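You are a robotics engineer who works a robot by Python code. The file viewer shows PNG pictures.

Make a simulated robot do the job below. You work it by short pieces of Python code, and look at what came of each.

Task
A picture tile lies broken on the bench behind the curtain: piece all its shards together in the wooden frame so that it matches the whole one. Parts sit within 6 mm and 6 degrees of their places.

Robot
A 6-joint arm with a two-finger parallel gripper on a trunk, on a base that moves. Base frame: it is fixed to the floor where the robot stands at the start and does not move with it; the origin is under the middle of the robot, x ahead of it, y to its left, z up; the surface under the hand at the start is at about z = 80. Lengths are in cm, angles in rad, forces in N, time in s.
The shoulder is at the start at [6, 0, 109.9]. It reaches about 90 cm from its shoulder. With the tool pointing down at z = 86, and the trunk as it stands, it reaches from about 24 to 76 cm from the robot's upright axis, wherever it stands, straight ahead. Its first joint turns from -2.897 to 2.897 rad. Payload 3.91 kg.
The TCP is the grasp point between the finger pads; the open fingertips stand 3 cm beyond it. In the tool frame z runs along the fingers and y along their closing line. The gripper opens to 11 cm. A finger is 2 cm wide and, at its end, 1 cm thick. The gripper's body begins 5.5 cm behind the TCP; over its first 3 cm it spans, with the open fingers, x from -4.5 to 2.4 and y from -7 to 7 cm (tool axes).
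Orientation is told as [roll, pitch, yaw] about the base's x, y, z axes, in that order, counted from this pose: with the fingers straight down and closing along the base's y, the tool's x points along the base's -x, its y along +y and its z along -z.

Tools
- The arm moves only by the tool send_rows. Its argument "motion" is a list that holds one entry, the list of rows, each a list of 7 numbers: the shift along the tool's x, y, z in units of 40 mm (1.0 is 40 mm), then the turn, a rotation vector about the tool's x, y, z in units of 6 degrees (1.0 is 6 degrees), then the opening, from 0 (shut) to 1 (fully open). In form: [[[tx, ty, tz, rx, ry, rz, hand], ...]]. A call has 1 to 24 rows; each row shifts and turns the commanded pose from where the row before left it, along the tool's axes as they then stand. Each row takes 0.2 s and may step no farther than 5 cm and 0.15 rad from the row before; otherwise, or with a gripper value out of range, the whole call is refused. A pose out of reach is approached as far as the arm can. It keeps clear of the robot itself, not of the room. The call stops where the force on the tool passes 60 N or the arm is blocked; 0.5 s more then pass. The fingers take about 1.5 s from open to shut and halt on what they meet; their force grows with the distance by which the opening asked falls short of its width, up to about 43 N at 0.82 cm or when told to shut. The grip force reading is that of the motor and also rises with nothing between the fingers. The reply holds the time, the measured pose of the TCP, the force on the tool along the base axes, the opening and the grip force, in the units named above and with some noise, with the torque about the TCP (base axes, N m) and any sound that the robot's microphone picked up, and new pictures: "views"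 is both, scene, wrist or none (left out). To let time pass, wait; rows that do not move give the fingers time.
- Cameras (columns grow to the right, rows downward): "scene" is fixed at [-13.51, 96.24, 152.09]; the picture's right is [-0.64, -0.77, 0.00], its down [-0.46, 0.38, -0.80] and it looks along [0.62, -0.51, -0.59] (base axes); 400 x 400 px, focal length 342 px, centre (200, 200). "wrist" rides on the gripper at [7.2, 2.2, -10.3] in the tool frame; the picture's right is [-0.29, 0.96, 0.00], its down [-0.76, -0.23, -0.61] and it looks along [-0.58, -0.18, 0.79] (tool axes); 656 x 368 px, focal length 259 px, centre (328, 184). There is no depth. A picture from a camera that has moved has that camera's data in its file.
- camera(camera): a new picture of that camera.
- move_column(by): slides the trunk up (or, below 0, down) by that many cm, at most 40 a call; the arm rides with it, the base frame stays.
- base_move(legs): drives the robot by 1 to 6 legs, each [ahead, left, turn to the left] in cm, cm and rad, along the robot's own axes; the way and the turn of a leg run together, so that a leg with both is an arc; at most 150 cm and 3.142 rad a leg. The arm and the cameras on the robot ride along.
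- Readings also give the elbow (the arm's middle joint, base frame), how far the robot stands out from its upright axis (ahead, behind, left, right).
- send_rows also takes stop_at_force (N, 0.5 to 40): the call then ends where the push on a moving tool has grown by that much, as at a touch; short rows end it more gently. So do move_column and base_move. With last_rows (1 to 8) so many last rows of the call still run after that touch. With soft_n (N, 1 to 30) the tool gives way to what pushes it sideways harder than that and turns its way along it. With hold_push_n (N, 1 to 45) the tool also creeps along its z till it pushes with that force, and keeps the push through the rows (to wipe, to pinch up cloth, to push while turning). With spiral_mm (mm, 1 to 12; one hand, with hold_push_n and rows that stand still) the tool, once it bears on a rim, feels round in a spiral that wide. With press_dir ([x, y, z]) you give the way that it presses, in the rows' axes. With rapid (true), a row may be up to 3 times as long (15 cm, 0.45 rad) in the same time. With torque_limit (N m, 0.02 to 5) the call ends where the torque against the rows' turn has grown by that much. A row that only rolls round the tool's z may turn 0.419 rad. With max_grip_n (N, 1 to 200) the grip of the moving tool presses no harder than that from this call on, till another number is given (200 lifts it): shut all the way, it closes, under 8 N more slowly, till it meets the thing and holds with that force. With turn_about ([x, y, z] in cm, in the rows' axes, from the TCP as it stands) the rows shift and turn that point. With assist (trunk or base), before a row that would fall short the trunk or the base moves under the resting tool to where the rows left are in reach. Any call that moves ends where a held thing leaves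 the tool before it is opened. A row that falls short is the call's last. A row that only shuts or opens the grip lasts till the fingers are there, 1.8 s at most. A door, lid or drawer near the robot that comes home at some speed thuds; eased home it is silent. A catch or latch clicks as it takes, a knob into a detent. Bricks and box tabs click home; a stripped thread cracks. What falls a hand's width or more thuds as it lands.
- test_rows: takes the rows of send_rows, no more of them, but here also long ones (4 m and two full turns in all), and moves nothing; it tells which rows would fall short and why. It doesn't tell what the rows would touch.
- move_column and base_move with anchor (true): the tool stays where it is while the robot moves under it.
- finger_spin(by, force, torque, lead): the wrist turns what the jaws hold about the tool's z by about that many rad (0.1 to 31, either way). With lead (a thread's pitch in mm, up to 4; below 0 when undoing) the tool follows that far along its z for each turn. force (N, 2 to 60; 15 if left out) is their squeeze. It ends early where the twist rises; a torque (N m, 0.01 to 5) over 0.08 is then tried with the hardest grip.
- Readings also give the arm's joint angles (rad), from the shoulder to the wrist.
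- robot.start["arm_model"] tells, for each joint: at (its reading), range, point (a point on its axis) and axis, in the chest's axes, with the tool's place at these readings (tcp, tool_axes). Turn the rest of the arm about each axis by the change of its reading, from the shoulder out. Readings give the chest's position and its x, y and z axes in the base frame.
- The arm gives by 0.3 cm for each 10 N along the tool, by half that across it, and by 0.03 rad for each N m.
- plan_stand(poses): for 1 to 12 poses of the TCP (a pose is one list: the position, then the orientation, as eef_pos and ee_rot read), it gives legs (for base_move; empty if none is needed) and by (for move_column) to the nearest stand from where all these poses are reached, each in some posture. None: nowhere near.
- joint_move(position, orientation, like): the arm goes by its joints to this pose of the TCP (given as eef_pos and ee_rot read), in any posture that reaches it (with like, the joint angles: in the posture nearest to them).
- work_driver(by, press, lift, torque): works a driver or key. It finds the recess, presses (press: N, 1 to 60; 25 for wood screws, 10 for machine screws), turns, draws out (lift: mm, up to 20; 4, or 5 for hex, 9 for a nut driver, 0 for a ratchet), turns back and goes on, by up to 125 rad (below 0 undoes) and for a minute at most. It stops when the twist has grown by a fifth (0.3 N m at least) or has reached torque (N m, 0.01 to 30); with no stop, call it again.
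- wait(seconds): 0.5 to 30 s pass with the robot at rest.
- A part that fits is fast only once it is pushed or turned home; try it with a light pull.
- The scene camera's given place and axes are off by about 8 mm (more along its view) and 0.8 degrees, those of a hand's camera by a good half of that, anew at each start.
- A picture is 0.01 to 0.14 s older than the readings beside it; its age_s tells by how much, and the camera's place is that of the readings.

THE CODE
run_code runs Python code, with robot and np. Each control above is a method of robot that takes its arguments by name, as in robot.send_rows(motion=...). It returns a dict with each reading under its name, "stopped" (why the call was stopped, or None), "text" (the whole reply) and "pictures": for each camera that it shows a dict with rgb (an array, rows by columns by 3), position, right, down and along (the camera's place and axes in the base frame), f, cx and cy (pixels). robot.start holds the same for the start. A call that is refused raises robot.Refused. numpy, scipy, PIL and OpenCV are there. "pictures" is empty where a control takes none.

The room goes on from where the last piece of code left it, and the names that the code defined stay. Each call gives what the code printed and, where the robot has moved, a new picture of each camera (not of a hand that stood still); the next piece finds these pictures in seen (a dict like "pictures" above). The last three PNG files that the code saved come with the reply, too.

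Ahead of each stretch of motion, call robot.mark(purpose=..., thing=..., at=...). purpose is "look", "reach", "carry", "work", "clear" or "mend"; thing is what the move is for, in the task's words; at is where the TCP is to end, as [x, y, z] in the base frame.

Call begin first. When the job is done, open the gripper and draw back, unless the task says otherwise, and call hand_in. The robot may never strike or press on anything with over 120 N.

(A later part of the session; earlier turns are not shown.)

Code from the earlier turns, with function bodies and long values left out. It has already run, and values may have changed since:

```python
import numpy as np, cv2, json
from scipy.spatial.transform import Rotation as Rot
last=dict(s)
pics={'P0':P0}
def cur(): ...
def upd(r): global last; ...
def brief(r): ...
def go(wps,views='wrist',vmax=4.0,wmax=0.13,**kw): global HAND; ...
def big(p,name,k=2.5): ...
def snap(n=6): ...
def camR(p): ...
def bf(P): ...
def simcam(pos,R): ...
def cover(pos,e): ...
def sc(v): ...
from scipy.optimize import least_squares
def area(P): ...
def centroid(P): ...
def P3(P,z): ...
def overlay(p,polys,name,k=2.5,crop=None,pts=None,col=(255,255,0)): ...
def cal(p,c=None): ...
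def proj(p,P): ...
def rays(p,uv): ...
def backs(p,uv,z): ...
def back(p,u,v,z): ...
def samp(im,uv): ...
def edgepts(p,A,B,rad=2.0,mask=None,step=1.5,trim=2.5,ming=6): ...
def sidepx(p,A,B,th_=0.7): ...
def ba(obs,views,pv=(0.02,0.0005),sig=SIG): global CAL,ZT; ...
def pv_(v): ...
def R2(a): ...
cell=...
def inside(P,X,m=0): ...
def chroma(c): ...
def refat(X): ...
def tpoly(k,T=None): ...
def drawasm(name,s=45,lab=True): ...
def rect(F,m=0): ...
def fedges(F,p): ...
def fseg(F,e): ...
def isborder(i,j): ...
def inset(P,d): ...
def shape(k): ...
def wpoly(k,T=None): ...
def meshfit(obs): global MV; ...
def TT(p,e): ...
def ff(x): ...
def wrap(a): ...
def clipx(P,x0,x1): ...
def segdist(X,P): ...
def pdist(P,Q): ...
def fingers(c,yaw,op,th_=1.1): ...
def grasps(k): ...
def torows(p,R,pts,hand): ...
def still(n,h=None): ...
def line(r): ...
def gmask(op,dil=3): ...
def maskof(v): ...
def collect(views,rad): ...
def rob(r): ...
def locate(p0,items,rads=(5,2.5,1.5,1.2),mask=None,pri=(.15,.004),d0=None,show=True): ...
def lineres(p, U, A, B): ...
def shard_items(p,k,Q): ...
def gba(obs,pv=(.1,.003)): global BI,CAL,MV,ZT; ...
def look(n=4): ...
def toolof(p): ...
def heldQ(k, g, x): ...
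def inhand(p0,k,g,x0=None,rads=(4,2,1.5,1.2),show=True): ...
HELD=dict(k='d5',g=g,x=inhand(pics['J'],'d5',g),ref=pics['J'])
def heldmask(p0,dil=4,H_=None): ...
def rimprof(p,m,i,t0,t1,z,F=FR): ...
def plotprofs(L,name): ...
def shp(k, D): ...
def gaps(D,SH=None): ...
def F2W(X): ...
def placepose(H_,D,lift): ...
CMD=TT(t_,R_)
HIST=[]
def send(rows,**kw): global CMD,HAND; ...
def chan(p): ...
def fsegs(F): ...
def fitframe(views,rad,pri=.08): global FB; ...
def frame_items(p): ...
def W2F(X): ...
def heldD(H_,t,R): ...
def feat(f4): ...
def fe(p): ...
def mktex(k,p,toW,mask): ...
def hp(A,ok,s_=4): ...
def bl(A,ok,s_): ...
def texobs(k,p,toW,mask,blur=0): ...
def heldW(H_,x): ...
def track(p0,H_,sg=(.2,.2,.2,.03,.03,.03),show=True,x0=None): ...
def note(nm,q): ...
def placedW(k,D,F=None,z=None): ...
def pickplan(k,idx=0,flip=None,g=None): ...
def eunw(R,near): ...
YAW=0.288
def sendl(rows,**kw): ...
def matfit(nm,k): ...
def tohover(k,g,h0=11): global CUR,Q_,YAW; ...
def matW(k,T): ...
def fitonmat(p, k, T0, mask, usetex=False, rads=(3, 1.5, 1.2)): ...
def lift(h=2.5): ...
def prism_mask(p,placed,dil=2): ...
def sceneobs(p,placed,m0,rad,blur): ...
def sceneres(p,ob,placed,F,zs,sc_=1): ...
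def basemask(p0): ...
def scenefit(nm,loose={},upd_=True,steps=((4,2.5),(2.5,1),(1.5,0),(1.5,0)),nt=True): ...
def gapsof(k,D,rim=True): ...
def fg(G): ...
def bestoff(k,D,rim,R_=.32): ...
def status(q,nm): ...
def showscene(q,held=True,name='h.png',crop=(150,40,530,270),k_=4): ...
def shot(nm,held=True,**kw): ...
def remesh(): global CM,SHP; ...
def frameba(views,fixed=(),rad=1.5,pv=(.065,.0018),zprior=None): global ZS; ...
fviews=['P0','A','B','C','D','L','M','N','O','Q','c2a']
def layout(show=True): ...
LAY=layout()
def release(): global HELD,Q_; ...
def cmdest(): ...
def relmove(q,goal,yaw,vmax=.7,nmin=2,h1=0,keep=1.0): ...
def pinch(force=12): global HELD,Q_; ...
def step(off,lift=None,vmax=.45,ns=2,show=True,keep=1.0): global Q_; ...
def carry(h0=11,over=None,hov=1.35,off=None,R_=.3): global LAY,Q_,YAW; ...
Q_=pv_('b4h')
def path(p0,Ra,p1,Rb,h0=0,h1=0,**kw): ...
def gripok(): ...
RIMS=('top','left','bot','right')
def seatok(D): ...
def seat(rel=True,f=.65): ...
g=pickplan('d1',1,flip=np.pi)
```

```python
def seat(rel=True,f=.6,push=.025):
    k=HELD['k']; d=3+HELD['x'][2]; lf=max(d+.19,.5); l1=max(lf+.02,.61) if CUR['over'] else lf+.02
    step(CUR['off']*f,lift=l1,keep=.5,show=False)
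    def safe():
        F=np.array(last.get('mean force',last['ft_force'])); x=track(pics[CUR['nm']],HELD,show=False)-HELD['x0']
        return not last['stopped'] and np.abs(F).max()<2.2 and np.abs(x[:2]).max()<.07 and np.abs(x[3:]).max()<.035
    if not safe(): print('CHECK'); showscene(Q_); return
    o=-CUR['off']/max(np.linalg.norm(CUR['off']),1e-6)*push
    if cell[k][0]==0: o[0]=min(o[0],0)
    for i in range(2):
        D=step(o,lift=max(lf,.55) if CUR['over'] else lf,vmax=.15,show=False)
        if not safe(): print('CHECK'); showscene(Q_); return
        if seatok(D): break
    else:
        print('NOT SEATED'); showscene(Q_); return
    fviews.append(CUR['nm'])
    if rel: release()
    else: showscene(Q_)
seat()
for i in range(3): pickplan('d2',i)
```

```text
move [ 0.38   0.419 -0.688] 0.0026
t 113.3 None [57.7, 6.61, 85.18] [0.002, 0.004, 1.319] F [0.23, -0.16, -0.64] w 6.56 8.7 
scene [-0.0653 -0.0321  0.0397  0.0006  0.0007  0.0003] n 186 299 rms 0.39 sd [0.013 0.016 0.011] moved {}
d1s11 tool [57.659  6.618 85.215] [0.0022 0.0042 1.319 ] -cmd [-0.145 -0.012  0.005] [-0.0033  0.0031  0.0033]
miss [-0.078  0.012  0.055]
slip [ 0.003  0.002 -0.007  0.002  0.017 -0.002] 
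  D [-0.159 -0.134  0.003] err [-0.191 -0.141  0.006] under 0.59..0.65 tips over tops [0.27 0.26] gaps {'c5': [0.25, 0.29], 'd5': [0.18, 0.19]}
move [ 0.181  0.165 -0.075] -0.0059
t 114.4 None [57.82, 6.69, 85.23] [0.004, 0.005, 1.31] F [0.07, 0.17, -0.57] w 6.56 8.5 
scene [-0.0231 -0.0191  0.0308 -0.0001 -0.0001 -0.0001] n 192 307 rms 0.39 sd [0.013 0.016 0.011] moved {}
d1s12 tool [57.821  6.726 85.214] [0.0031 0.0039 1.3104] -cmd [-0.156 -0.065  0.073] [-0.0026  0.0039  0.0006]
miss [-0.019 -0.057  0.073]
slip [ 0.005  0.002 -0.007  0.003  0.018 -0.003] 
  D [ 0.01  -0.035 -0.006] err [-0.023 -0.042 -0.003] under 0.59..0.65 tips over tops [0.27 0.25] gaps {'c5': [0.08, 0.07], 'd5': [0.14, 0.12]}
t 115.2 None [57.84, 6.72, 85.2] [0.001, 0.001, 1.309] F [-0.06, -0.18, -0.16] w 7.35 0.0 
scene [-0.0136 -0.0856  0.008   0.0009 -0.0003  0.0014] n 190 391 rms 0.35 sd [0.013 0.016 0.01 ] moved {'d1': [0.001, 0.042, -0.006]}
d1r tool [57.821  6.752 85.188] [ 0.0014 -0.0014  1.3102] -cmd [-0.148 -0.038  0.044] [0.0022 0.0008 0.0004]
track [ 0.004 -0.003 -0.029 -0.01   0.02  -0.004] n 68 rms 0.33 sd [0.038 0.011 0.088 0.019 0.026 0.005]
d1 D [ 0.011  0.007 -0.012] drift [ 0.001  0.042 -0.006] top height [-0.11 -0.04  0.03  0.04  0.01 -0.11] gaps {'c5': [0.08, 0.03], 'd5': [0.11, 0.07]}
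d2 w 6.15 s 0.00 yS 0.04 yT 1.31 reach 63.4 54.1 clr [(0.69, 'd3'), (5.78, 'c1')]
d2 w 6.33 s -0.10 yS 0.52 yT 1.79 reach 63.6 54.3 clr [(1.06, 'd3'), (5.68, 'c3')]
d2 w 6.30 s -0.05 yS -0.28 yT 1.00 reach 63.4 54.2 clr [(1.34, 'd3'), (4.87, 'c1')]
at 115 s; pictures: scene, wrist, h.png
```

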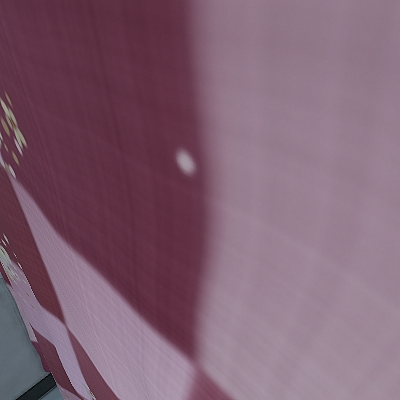

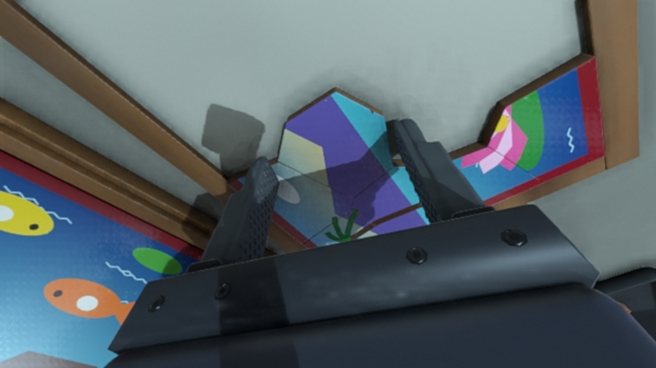

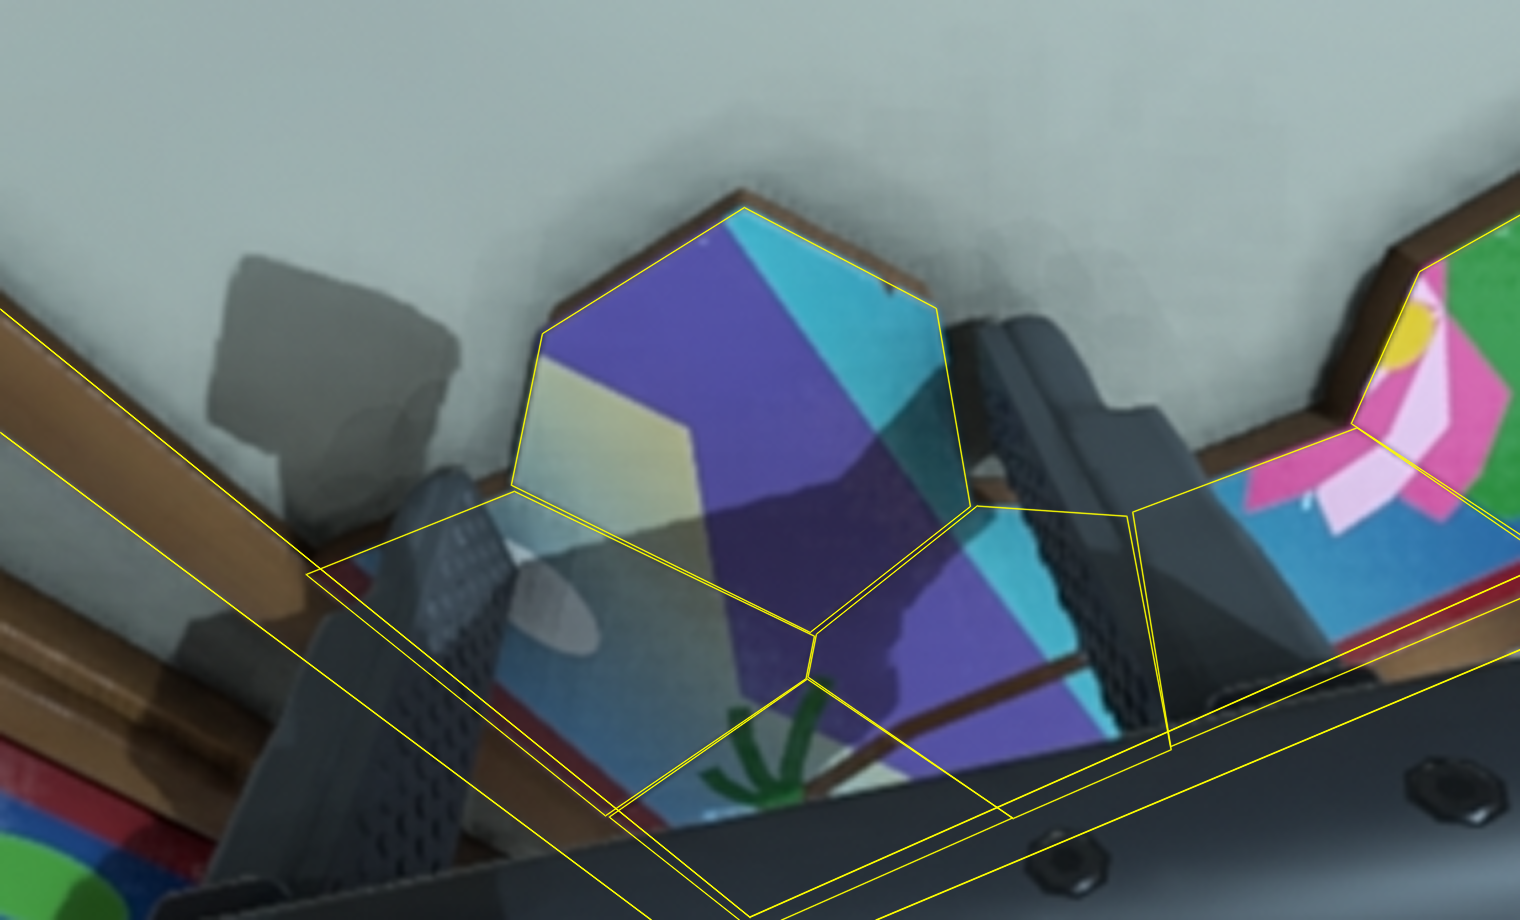

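```python
frameba(['P0','A','C','L','M','N','Q']+[v for v in fviews[10:] if v[-1] in 'ar'])
LAY=layout(); print(LAY['d2'].round(3),fg(gapsof('d2',LAY['d2'])),bestoff('d2',LAY['d2'],True,1.1))
g=pickplan('d2',0); tohover('d2',g)
```

```text
{'x': 55.11, 'y': 1.671, 'a': 0.084, 'H': 20.044, 'W': 30.078, 'w': 1.806, 'zr': 81.488, 'ZS': 81.957} sd [0.019 0.022 0.001 0.019 0.034 0.005 0.021 0.02 ] rms 0.32
{'d5': [0.002, -0.039, 0.002], 'c2': [-0.089, -0.036, 0.011], 'b4': [0.039, -0.068, -0.014], 'a4': [0.154, -0.09, -0.004], 'c5': [-0.054, 0.025, -0.004], 'd1': [0.018, -0.003, -0.013]}
open joints min 0.024 med 0.059; border [0.08, 9.0, 0.12, 0.15]
[ 0.069 -0.071 -0.007] {'d1': [0.02, 0.05], 'b4': [0.08, 0.1], 'd5': [0.1, 0.08], 'a4': [0.03, 0.02]} (array([-0.5392869 , -0.95873335,  0.        ]), np.float64(0.19062571411399384))
d2 w 6.15 s 0.00 yS 0.04 yT 1.31 reach 63.4 54.1 clr [(0.69, 'd3'), (5.78, 'c1')]
t 119.4 None [72.56, 55.85, 85.54] [0.002, 0.006, 0.038] F [0.12, -0.28, -0.09] w 7.18 0.0 
locate [-0.0096  0.0613  0.0202  0.0001 -0.0013  0.0011] n 512 rms 0.32 sd [0.0068 0.0059 0.0056 0.0006 0.0011 0.0003]
d2h tool [72.685 55.942 85.504] [0.0022 0.0029 0.04  ] -cmd [-0.02  -0.079 -0.006] [0.0021 0.0028 0.0039]
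at 119 s; pictures: scene, wrist, h.png
```

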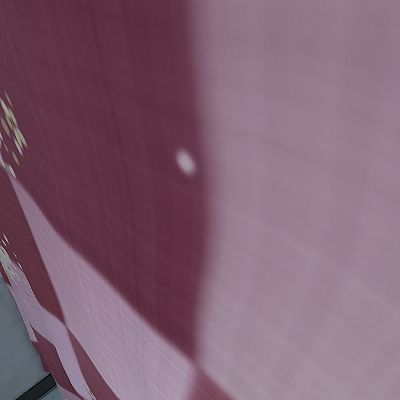

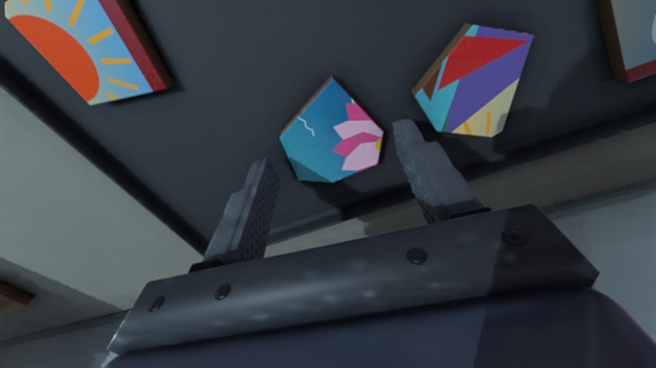

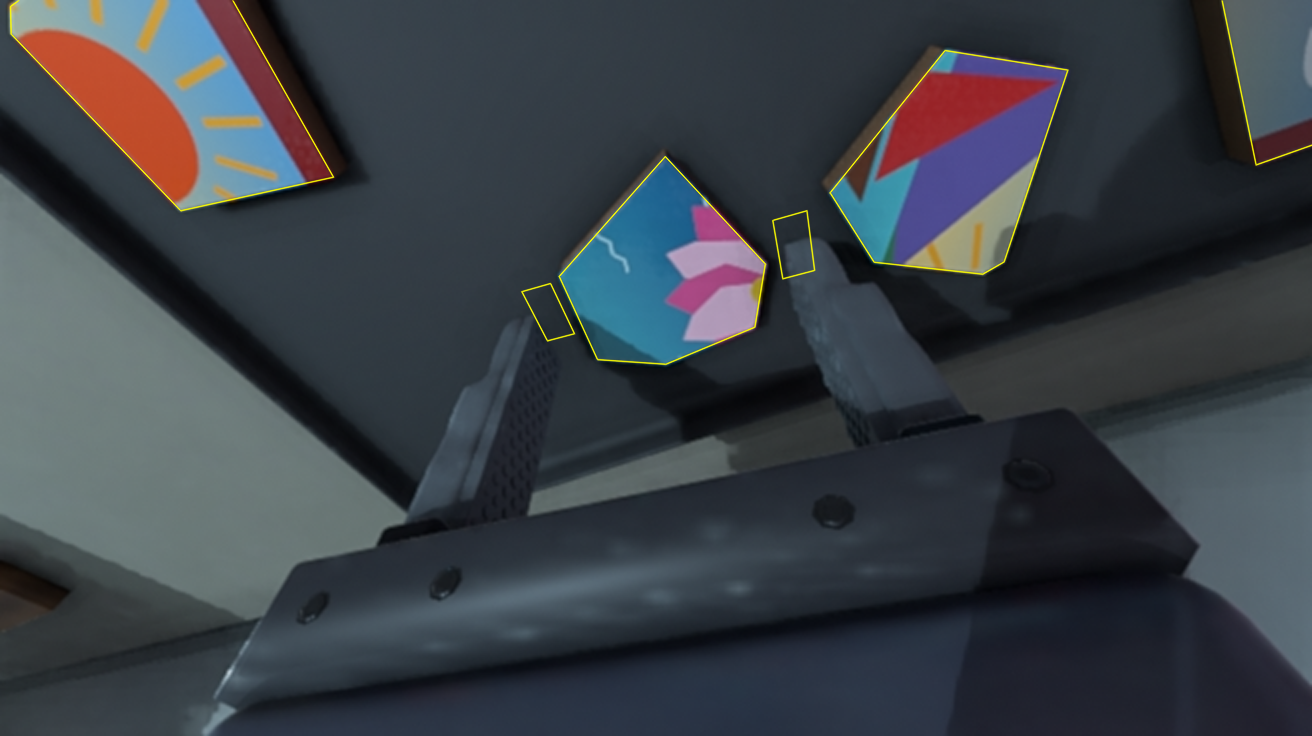

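```python
def carry(h0=11,over=None,hov=1.35,off=None,R_=.3,hf=2):
    global YAW,LAY,Q_
    k,g=HELD['k'],HELD['g']; LAY=layout(); o1,c1=bestoff(k,LAY[k],True,R_); o2,c2=bestoff(k,LAY[k],False,R_)
    over=(c1<.19 and c2>c1+.04) if over is None else over
    CUR.update(off=(o2 if over else o1) if off is None else np.array(off),over=over); print('target',LAY[k].round(3),fg(gapsof(k,LAY[k])),'inside',o1.round(2),round(c1,2),'over rim',o2.round(2),round(c2,2),over)
    goal,yT=placepose(HELD,LAY[k]+CUR['off']*hf,hov); yT=g['yT']+wrap(yT-g['yT']); tc,Rc=cmdest(); fin,_=placepose(HELD,LAY[k],.5)
    robot.mark(purpose='carry',thing='shard',at=[float(x) for x in fin])
    r=sendl(torows(tc,Rc,path(tc,Rc,goal,[0,0,yT],h0,11),0)+still(2,0),max_grip_n=CUR['F']); YAW=yT; line(r)
    Q_=shot(k+'a'); status(Q_,k+'a'); showscene(Q_); fviews.append(k+'a')
pinch()
if gripok(): carry(R_=1.2,hf=1.3)
```

```text
on mat shift [0.004 0.005 0.   ] rms 0.17
t 122.1 None [72.56, 55.95, 83.82] [-0.005, 0.0, 0.029] F [0.12, -0.07, -0.1] w 6.06 10.7 
locate [-0.0043  0.0596 -0.0075  0.0012 -0.0005  0.0008] n 355 rms 0.305 sd [0.0057 0.0075 0.0064 0.0007 0.0014 0.0003]
d2g tool [72.622 56.098 83.807] [-0.0027 -0.0022  0.0308] -cmd [-0.066  0.041  0.008] [-0.0025 -0.0023 -0.0017]
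miss [-0.069  0.081  0.011]
on mat shift [-0.054  0.034 -0.   ] rms 0.28
held [ 0.008 -0.04  -2.701  0.003  0.002  0.005] depth 0.3 w model 6.15
track [-0.006  0.002  0.012 -0.005  0.003 -0.002] n 106 rms 0.33 sd [0.019 0.005 0.031 0.005 0.005 0.002]
open joints min 0.024 med 0.059; border [0.08, 9.0, 0.12, 0.15]
target [ 0.069 -0.071 -0.007] {'d1': [0.02, 0.05], 'b4': [0.08, 0.1], 'd5': [0.1, 0.08], 'a4': [0.03, 0.02]} inside [-0.59 -1.05  0.  ] 0.21 over rim [-0.59 -1.05  0.  ] 0.21 False
t 126.4 None [50.67, 6.91, 85.95] [0.001, 0.0, 1.298] F [0.05, -0.05, -0.75] w 6.06 11.0 
scene [ 0.0403 -0.0451  0.0605  0.0009  0.0005  0.0013] n 193 174 rms 0.32 sd [0.012 0.018 0.014] moved {}
d2a tool [50.745  6.916 85.961] [ 0.001  -0.0014  1.3008] -cmd [-0.194  0.014 -0.047] [0.0017 0.0006 0.0009]
slip [-0.007  0.004  0.02   0.004  0.001  0.001] 
  D [-0.916 -1.403 -0.006] err [-0.985 -1.331  0.001] under 1.29..1.31 tips over tops [1.01 1.  ] gaps {'d1': [0.48, 0.5], 'b4': [1.57, 1.6], 'd5': [1.74, 1.72], 'a4': [0.07, 0.07]}
at 126 s; pictures: scene, wrist, h.png
```

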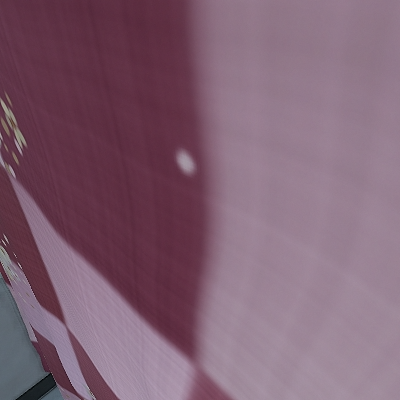

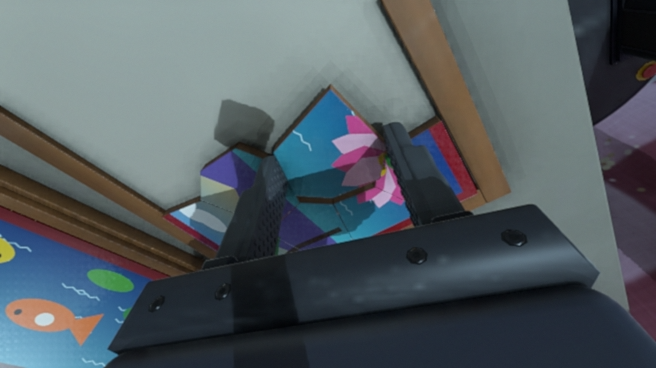

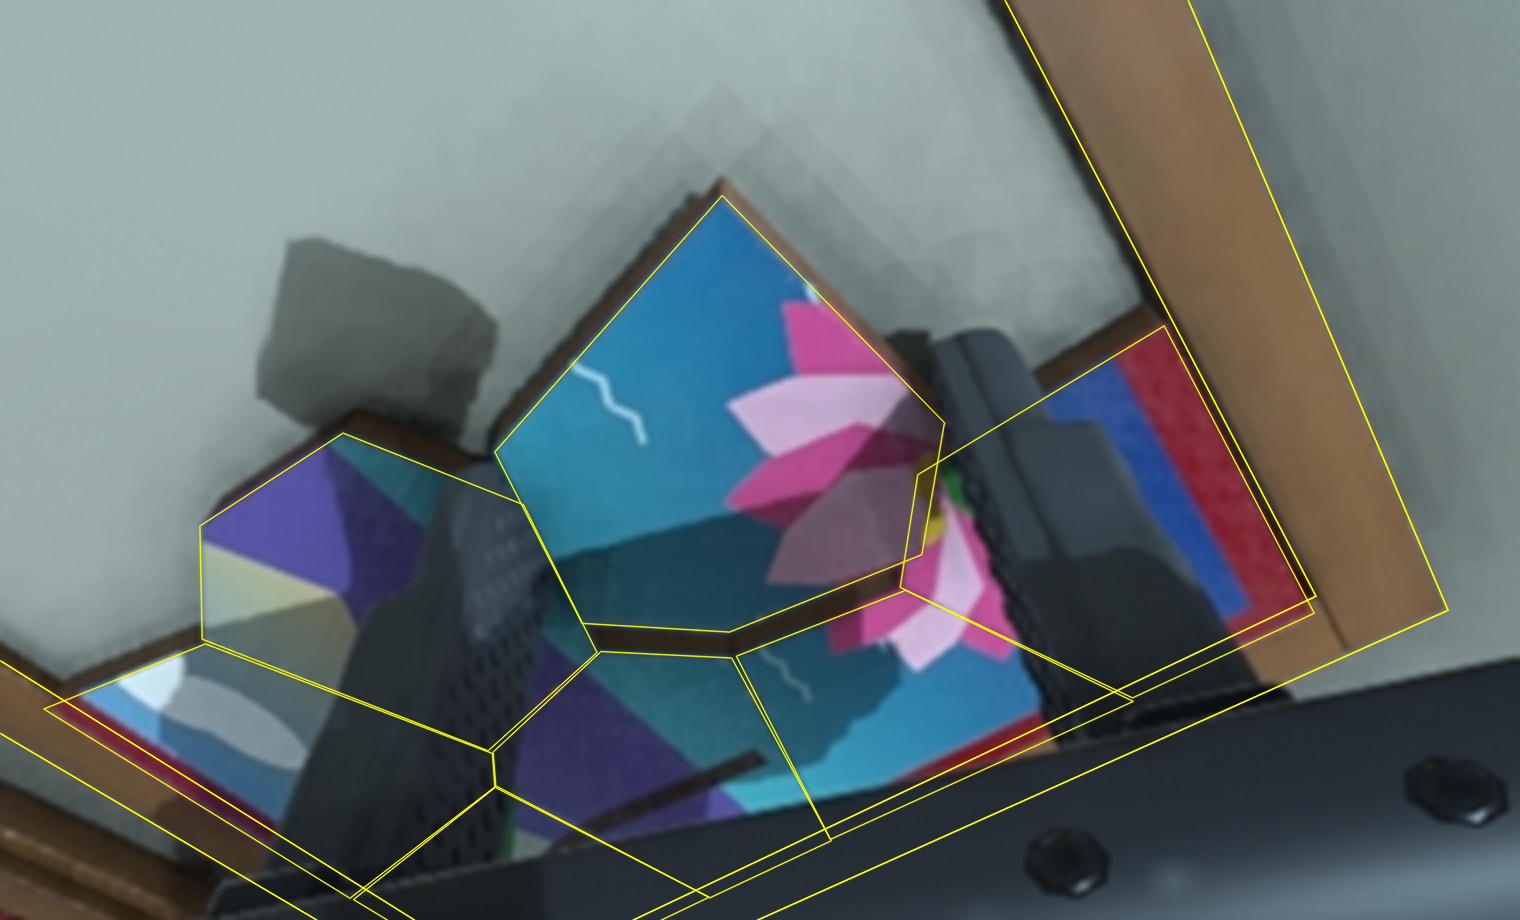

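```python
def cmdest(show=False):
    H_=[]
    for h in HIST[::-1]:
        if h is None: break
        H_.append(h)
    H_=H_[:45]
    if not H_: return CMD[:3,3].copy(),CMD[:3,:3].copy()
    c=np.mean([h[1][:3,3] for h in H_],0); C_=np.array([h[1] for h in H_]); A_=np.array([h[2] for h in H_])
    w=np.array([(.5 if h[0][-1] in 'ah' else 1)*(1 if np.linalg.norm(h[1][:3,3]-CMD[:3,3])<25 else .6) for h in H_])
    def ap(x,T):
        Rr=Rot.from_rotvec(x[3:6]).as_matrix(); return (T[...,:3,3]-c+T[...,:3,:2]@x[6:8])@Rr.T+c+x[:3],Rr@T[...,:3,:3]
    def f(x):
        t,R=ap(x,C_); return np.r_[((t-A_[:,:3,3])/.08*w[:,None]).ravel(),Rot.from_matrix(R@A_[:,:3,:3].transpose(0,2,1)).as_rotvec().ravel()/.004,(x[6:8]-TO)/(.1 if len(H_)>25 else .02)]
    x=least_squares(f,np.r_[np.zeros(6),TO],x_scale=[.1]*3+[.004]*3+[.1]*2).x
    if len(H_)>25: TO[:]=x[6:8]
    if show: print(x.round(4),np.std(ap(x,C_)[0]-A_[:,:3,3],0).round(3))
    return ap(x,CMD)
TO=np.zeros(2); tc,Rc=cmdest(True); print((Q_['tool'][0]-tc).round(3))
step(CUR['off']*.92,lift=.53,keep=.75)
```

```text
[-0.0485  0.103   0.133   0.0012  0.001   0.0032  0.0325  0.0503] [0.072 0.071 0.062]
[-0.124  0.056 -0.018]
move [ 0.409  0.411 -0.773] -0.0009
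t 127.7 None [51.0, 7.42, 85.21] [0.001, 0.0, 1.298] F [0.28, 0.18, -0.93] w 6.06 11.0 
scene [ 0.0474 -0.0845  0.0006  0.0005  0.0008  0.0011] n 204 161 rms 0.31 sd [0.011 0.016 0.012] moved {}
d2s13 tool [51.121  7.343 85.207] [ 0.0016 -0.0019  1.3007] -cmd [-0.113  0.053  0.006] [0.0023 0.001  0.0023]
miss [-0.034  0.016  0.019]
slip [-0.006  0.005  0.021  0.003  0.001  0.001] 
  D [-0.507 -1.007 -0.006] err [-0.576 -0.936  0.001] under 0.54..0.56 tips over tops [0.26 0.24] gaps {'d1': [0.23, 0.25], 'b4': [1.12, 1.14], 'd5': [1.17, 1.16], 'a4': [0.15, 0.14]}
at 128 s; pictures: scene, wrist, h.png
```

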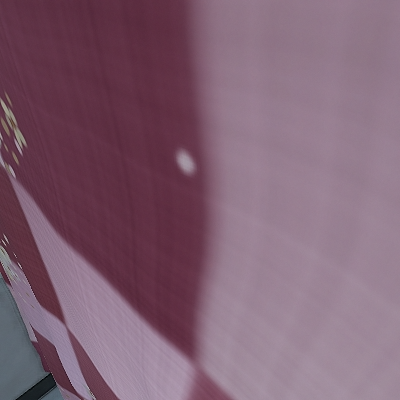

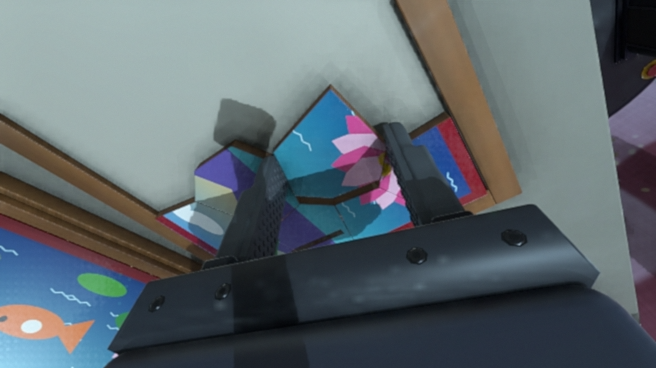

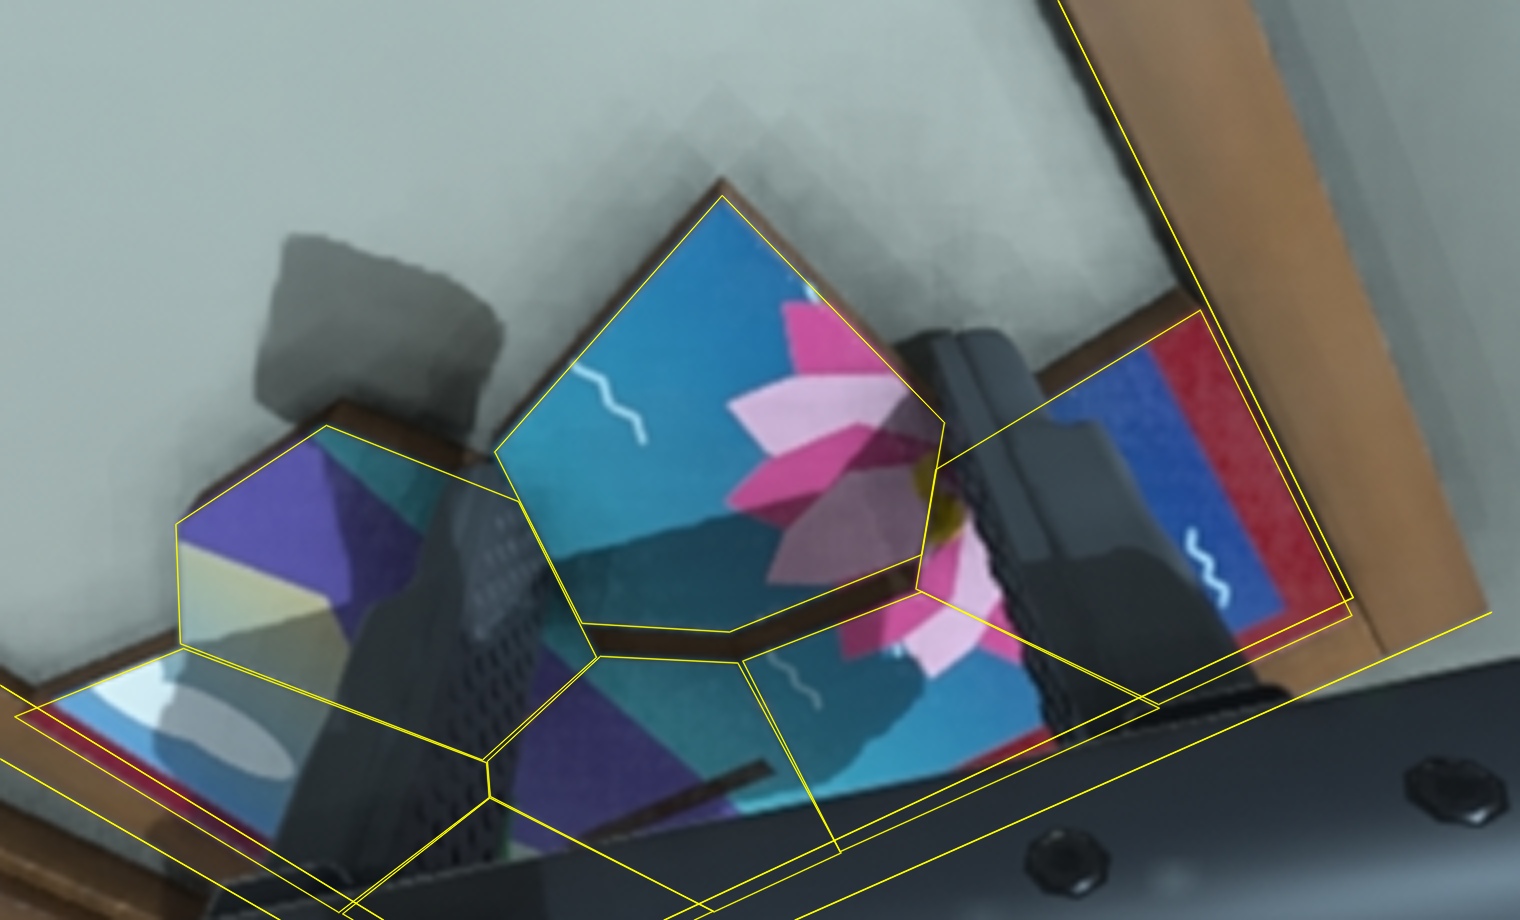

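```python
D=step([.015,.03,0],lift=.51,vmax=.28); print(seatok(D))
```

```text
move [ 0.504  1.02  -0.039] -0.0008
t 129.4 None [51.82, 8.38, 85.28] [0.002, 0.0, 1.298] F [-0.54, 0.03, -0.79] w 6.06 11.4 
scene [-0.006  -0.0596  0.0147 -0.0005  0.0002  0.0015] n 187 226 rms 0.38 sd [0.012 0.016 0.012] moved {'d5': [0.002, 0.043, -0.0], 'c5': [0.032, 0.009, 0.001], 'd1': [0.116, -0.018, -0.0]}
d2s14 tool [51.79   8.378 85.267] [ 0.0013 -0.0013  1.3006] -cmd [0.047 0.062 0.102] [0.0016 0.0009 0.0022]
miss [0.165 0.015 0.099]
slip [-0.009  0.006  0.026  0.005  0.001  0.001] 
  D [ 0.247 -0.034 -0.006] err [0.178 0.037 0.001] under 0.60..0.62 tips over tops [0.31 0.31] gaps {'d1': [-0.02, 0.0], 'b4': [0.03, 0.06], 'd5': [-0.02, -0.04], 'a4': [0.15, 0.14]}
False
at 129 s; pictures: scene, wrist, h.png
```

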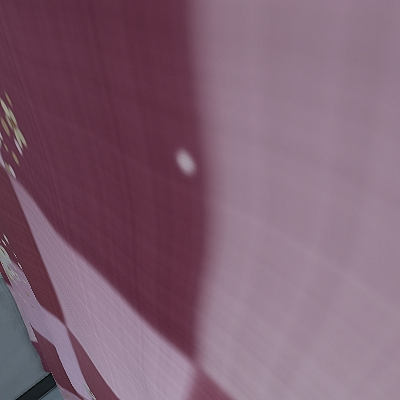

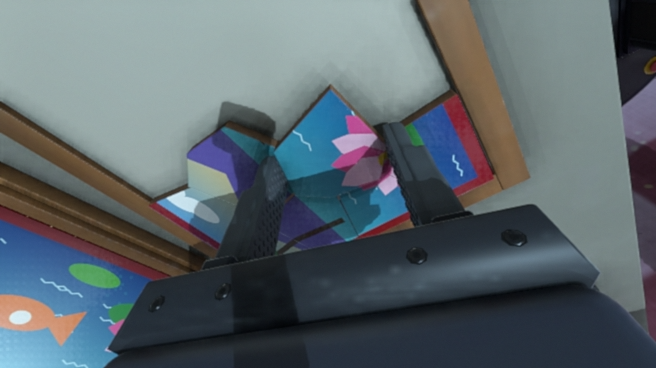

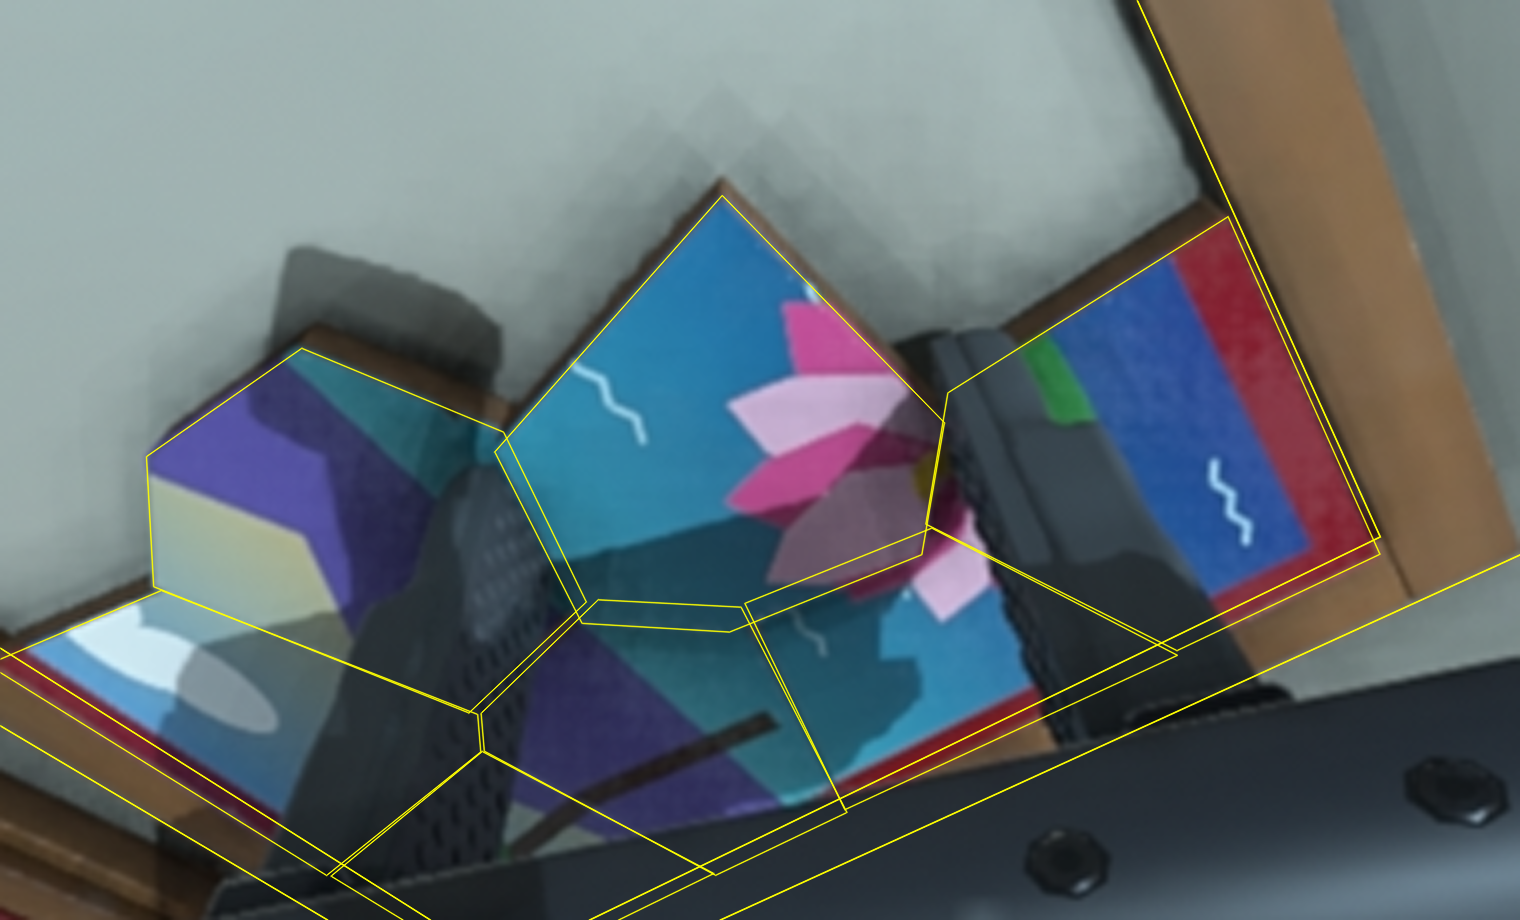

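```python
fviews.append(CUR['nm']); release()
for i in range(4): pickplan('b5',i)
for i in range(3): pickplan('a3',i)
```

```text
t 130.2 None [51.81, 8.4, 85.3] [0.002, 0.0, 1.298] F [0.21, 0.0, -0.58] w 6.88 0.2 
scene [-0.0073 -0.0661  0.018  -0.0002  0.0006  0.0014] n 179 366 rms 0.34 sd [0.011 0.014 0.01 ] moved {'d2': [-0.029, -0.006, -0.003]}
d2r tool [51.781  8.389 85.291] [ 0.0021 -0.0016  1.3005] -cmd [0.034 0.067 0.121] [0.0021 0.0014 0.002 ]
track [ 0.013 -0.001 -0.02  -0.004  0.001 -0.   ] n 106 rms 0.4 sd [0.023 0.006 0.039 0.008 0.006 0.003]
d2 D [ 0.218 -0.041 -0.009] drift [-0.029 -0.006 -0.003] top height [-0.03 -0.03 -0.02 -0.01 -0.01 -0.02] gaps {'d1': [0.01, 0.03], 'b4': [0.04, 0.07], 'd5': [0.01, -0.01], 'a4': [0.13, 0.12]}
b5 w 5.17 s 0.00 yS -1.04 yT 0.09 reach 50.8 51.9 clr [(3.31, 'a5'), (7.83, 'c4')]
b5 w 5.17 s 0.00 yS -0.95 yT 0.19 reach 50.9 51.9 clr [(3.37, 'a5'), (8.16, 'c4')]
b5 w 4.70 s 1.45 yS 0.52 yT 1.66 reach 49.3 53.2 clr [(4.72, 'a5'), (7.19, 'c4')]
b5 w 4.58 s 0.00 yS 0.66 yT 1.79 reach 50.8 51.9 clr [(5.64, 'a5'), (6.51, 'c4')]
a3 w 6.27 s -0.05 yS -0.07 yT -2.87 reach 33.8 66.0 clr [(0.21, 'a2'), (5.76, 'b3')]
a3 w 6.79 s -0.30 yS 0.40 yT -2.40 reach 33.6 66.5 clr [(0.28, 'a2'), (5.99, 'b3')]
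a3 w 5.79 s 1.40 yS 1.32 yT -1.49 reach 33.0 65.2 clr [(2.04, 'a2'), (3.45, 'b3')]
at 130 s; pictures: scene, wrist, h.png
```

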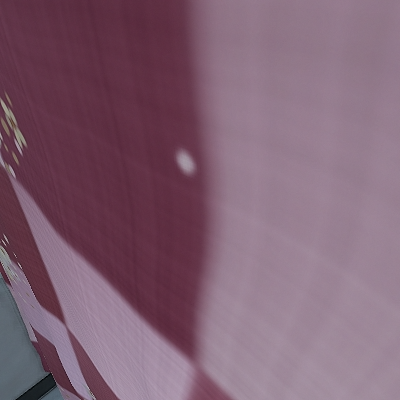

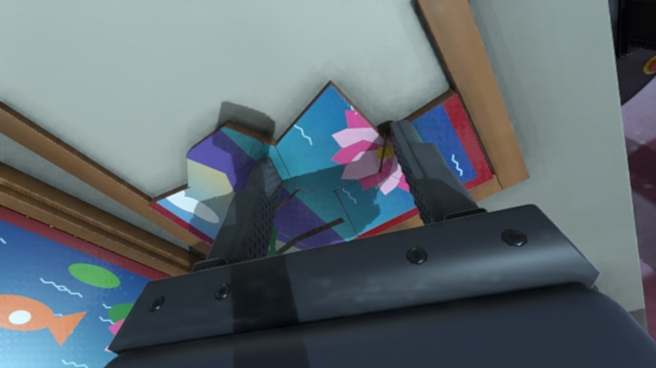

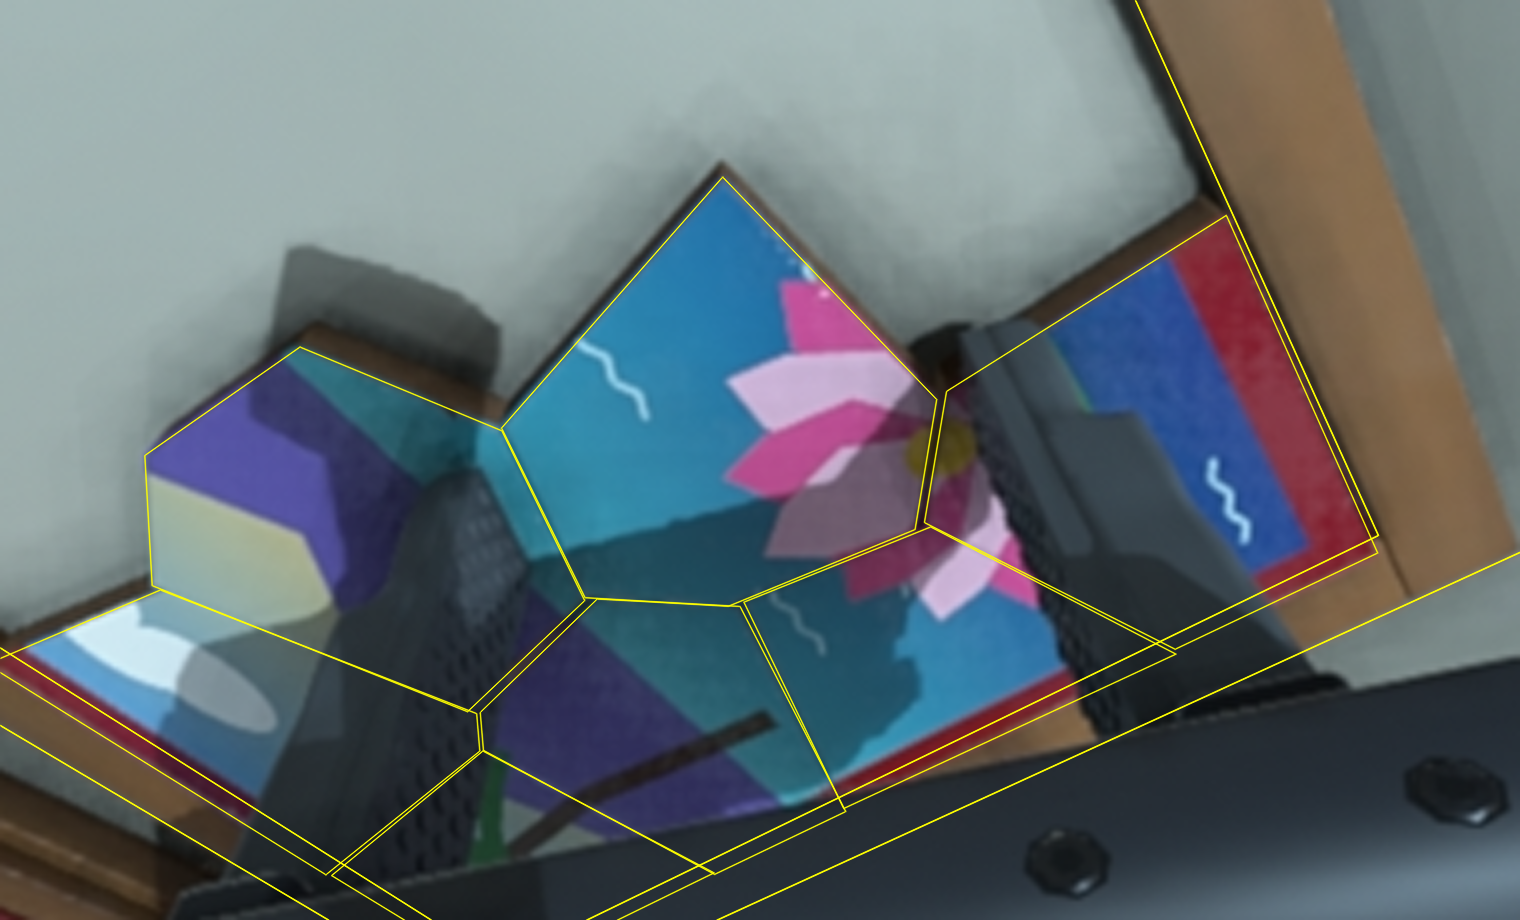

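```python
g=pickplan('b5',2); tohover('b5',g)
```

```text
b5 w 4.70 s 1.45 yS 0.52 yT 1.66 reach 49.3 53.2 clr [(4.72, 'a5'), (7.19, 'c4')]
t 135.1 None [47.07, 76.75, 85.32] [-0.002, 0.001, 0.526] F [-0.12, -0.06, -0.03] w 5.68 0.1 
locate [ 0.0168  0.0211  0.0367  0.0025 -0.0004  0.0013] n 465 rms 0.319 sd [0.0037 0.005  0.0109 0.0006 0.0006 0.0003]
b5h tool [47.071 76.95  85.401] [-0.0007 -0.0011  0.528 ] -cmd [ 0.069 -0.066 -0.1  ] [-0.     -0.0012  0.0068]
at 135 s; pictures: scene, wrist, h.png
```

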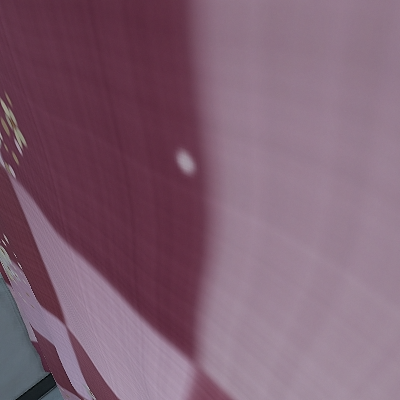

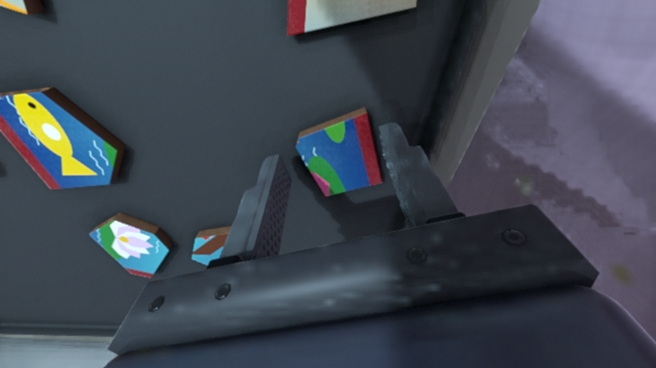

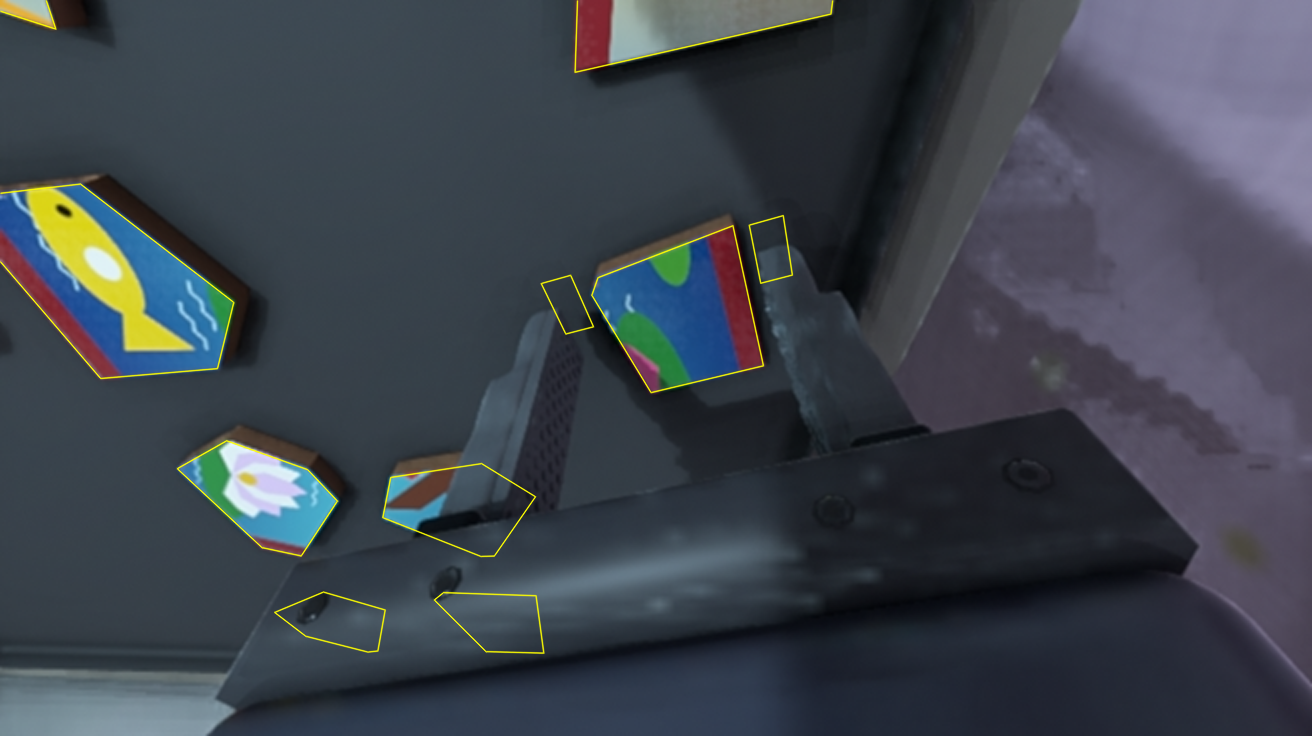

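```python
pinch(14)
if gripok(): carry()
```

```text
on mat shift [-0.007 -0.004 -0.003] rms 0.28
t 137.7 None [46.97, 76.82, 83.85] [-0.002, 0.0, 0.51] F [-0.13, -0.01, 0.08] w 4.62 11.2 
locate [-0.0149  0.0284  0.0539  0.0034 -0.0003  0.0026] n 308 rms 0.235 sd [0.0048 0.0054 0.0196 0.0011 0.0007 0.0003]
b5g tool [46.947 76.861 83.845] [ 0.0011 -0.0039  0.5118] -cmd [ 0.033 -0.124  0.002] [ 0.0028 -0.0028 -0.    ]
miss [ 0.008 -0.109  0.048]
on mat shift [ 0.107 -0.113  0.002] rms 0.48
held [ 0.074 -0.057 -2.738 -0.001  0.004  0.008] depth 0.26 w model 4.7
track [-0.045  0.004  0.034 -0.003 -0.003  0.   ] n 109 rms 0.44 sd [0.023 0.006 0.035 0.008 0.007 0.002]
open joints min 0.013 med 0.057; border [0.06, 9.0, 0.12, 0.14]
target [ 0.109 -0.029 -0.003] {'a4': [0.03, 0.04], 'd2': [0.19, 0.22], 'bot': [0.15, 0.13]} inside [ 0.04 -0.14  0.  ] 0.17 over rim [-0.09 -0.29  0.  ] 0.32 True
t 142.6 None [47.03, 4.36, 86.13] [0.004, 0.004, 1.641] F [0.08, -0.24, -0.49] w 4.62 11.3 
scene [-0.0283 -0.0056  0.0221 -0.0002  0.0007  0.0013] n 161 262 rms 0.3 sd [0.009 0.024 0.021] moved {}
b5a tool [46.999  4.422 86.168] [0.0045 0.003  1.6438] -cmd [-0.042  0.057  0.108] [-0.0031  0.0042  0.0001]
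slip [-0.044  0.015  0.077  0.001 -0.004  0.002] 
  D [-0.165 -0.591 -0.003] err [-0.274 -0.562  0.   ] under 1.44..1.49 tips over tops [1.22 1.2 ] gaps {'a4': [0.59, 0.61], 'd2': [0.54, 0.57], 'bot': [-0.12, -0.14]}
at 143 s; pictures: scene, wrist, h.png
```

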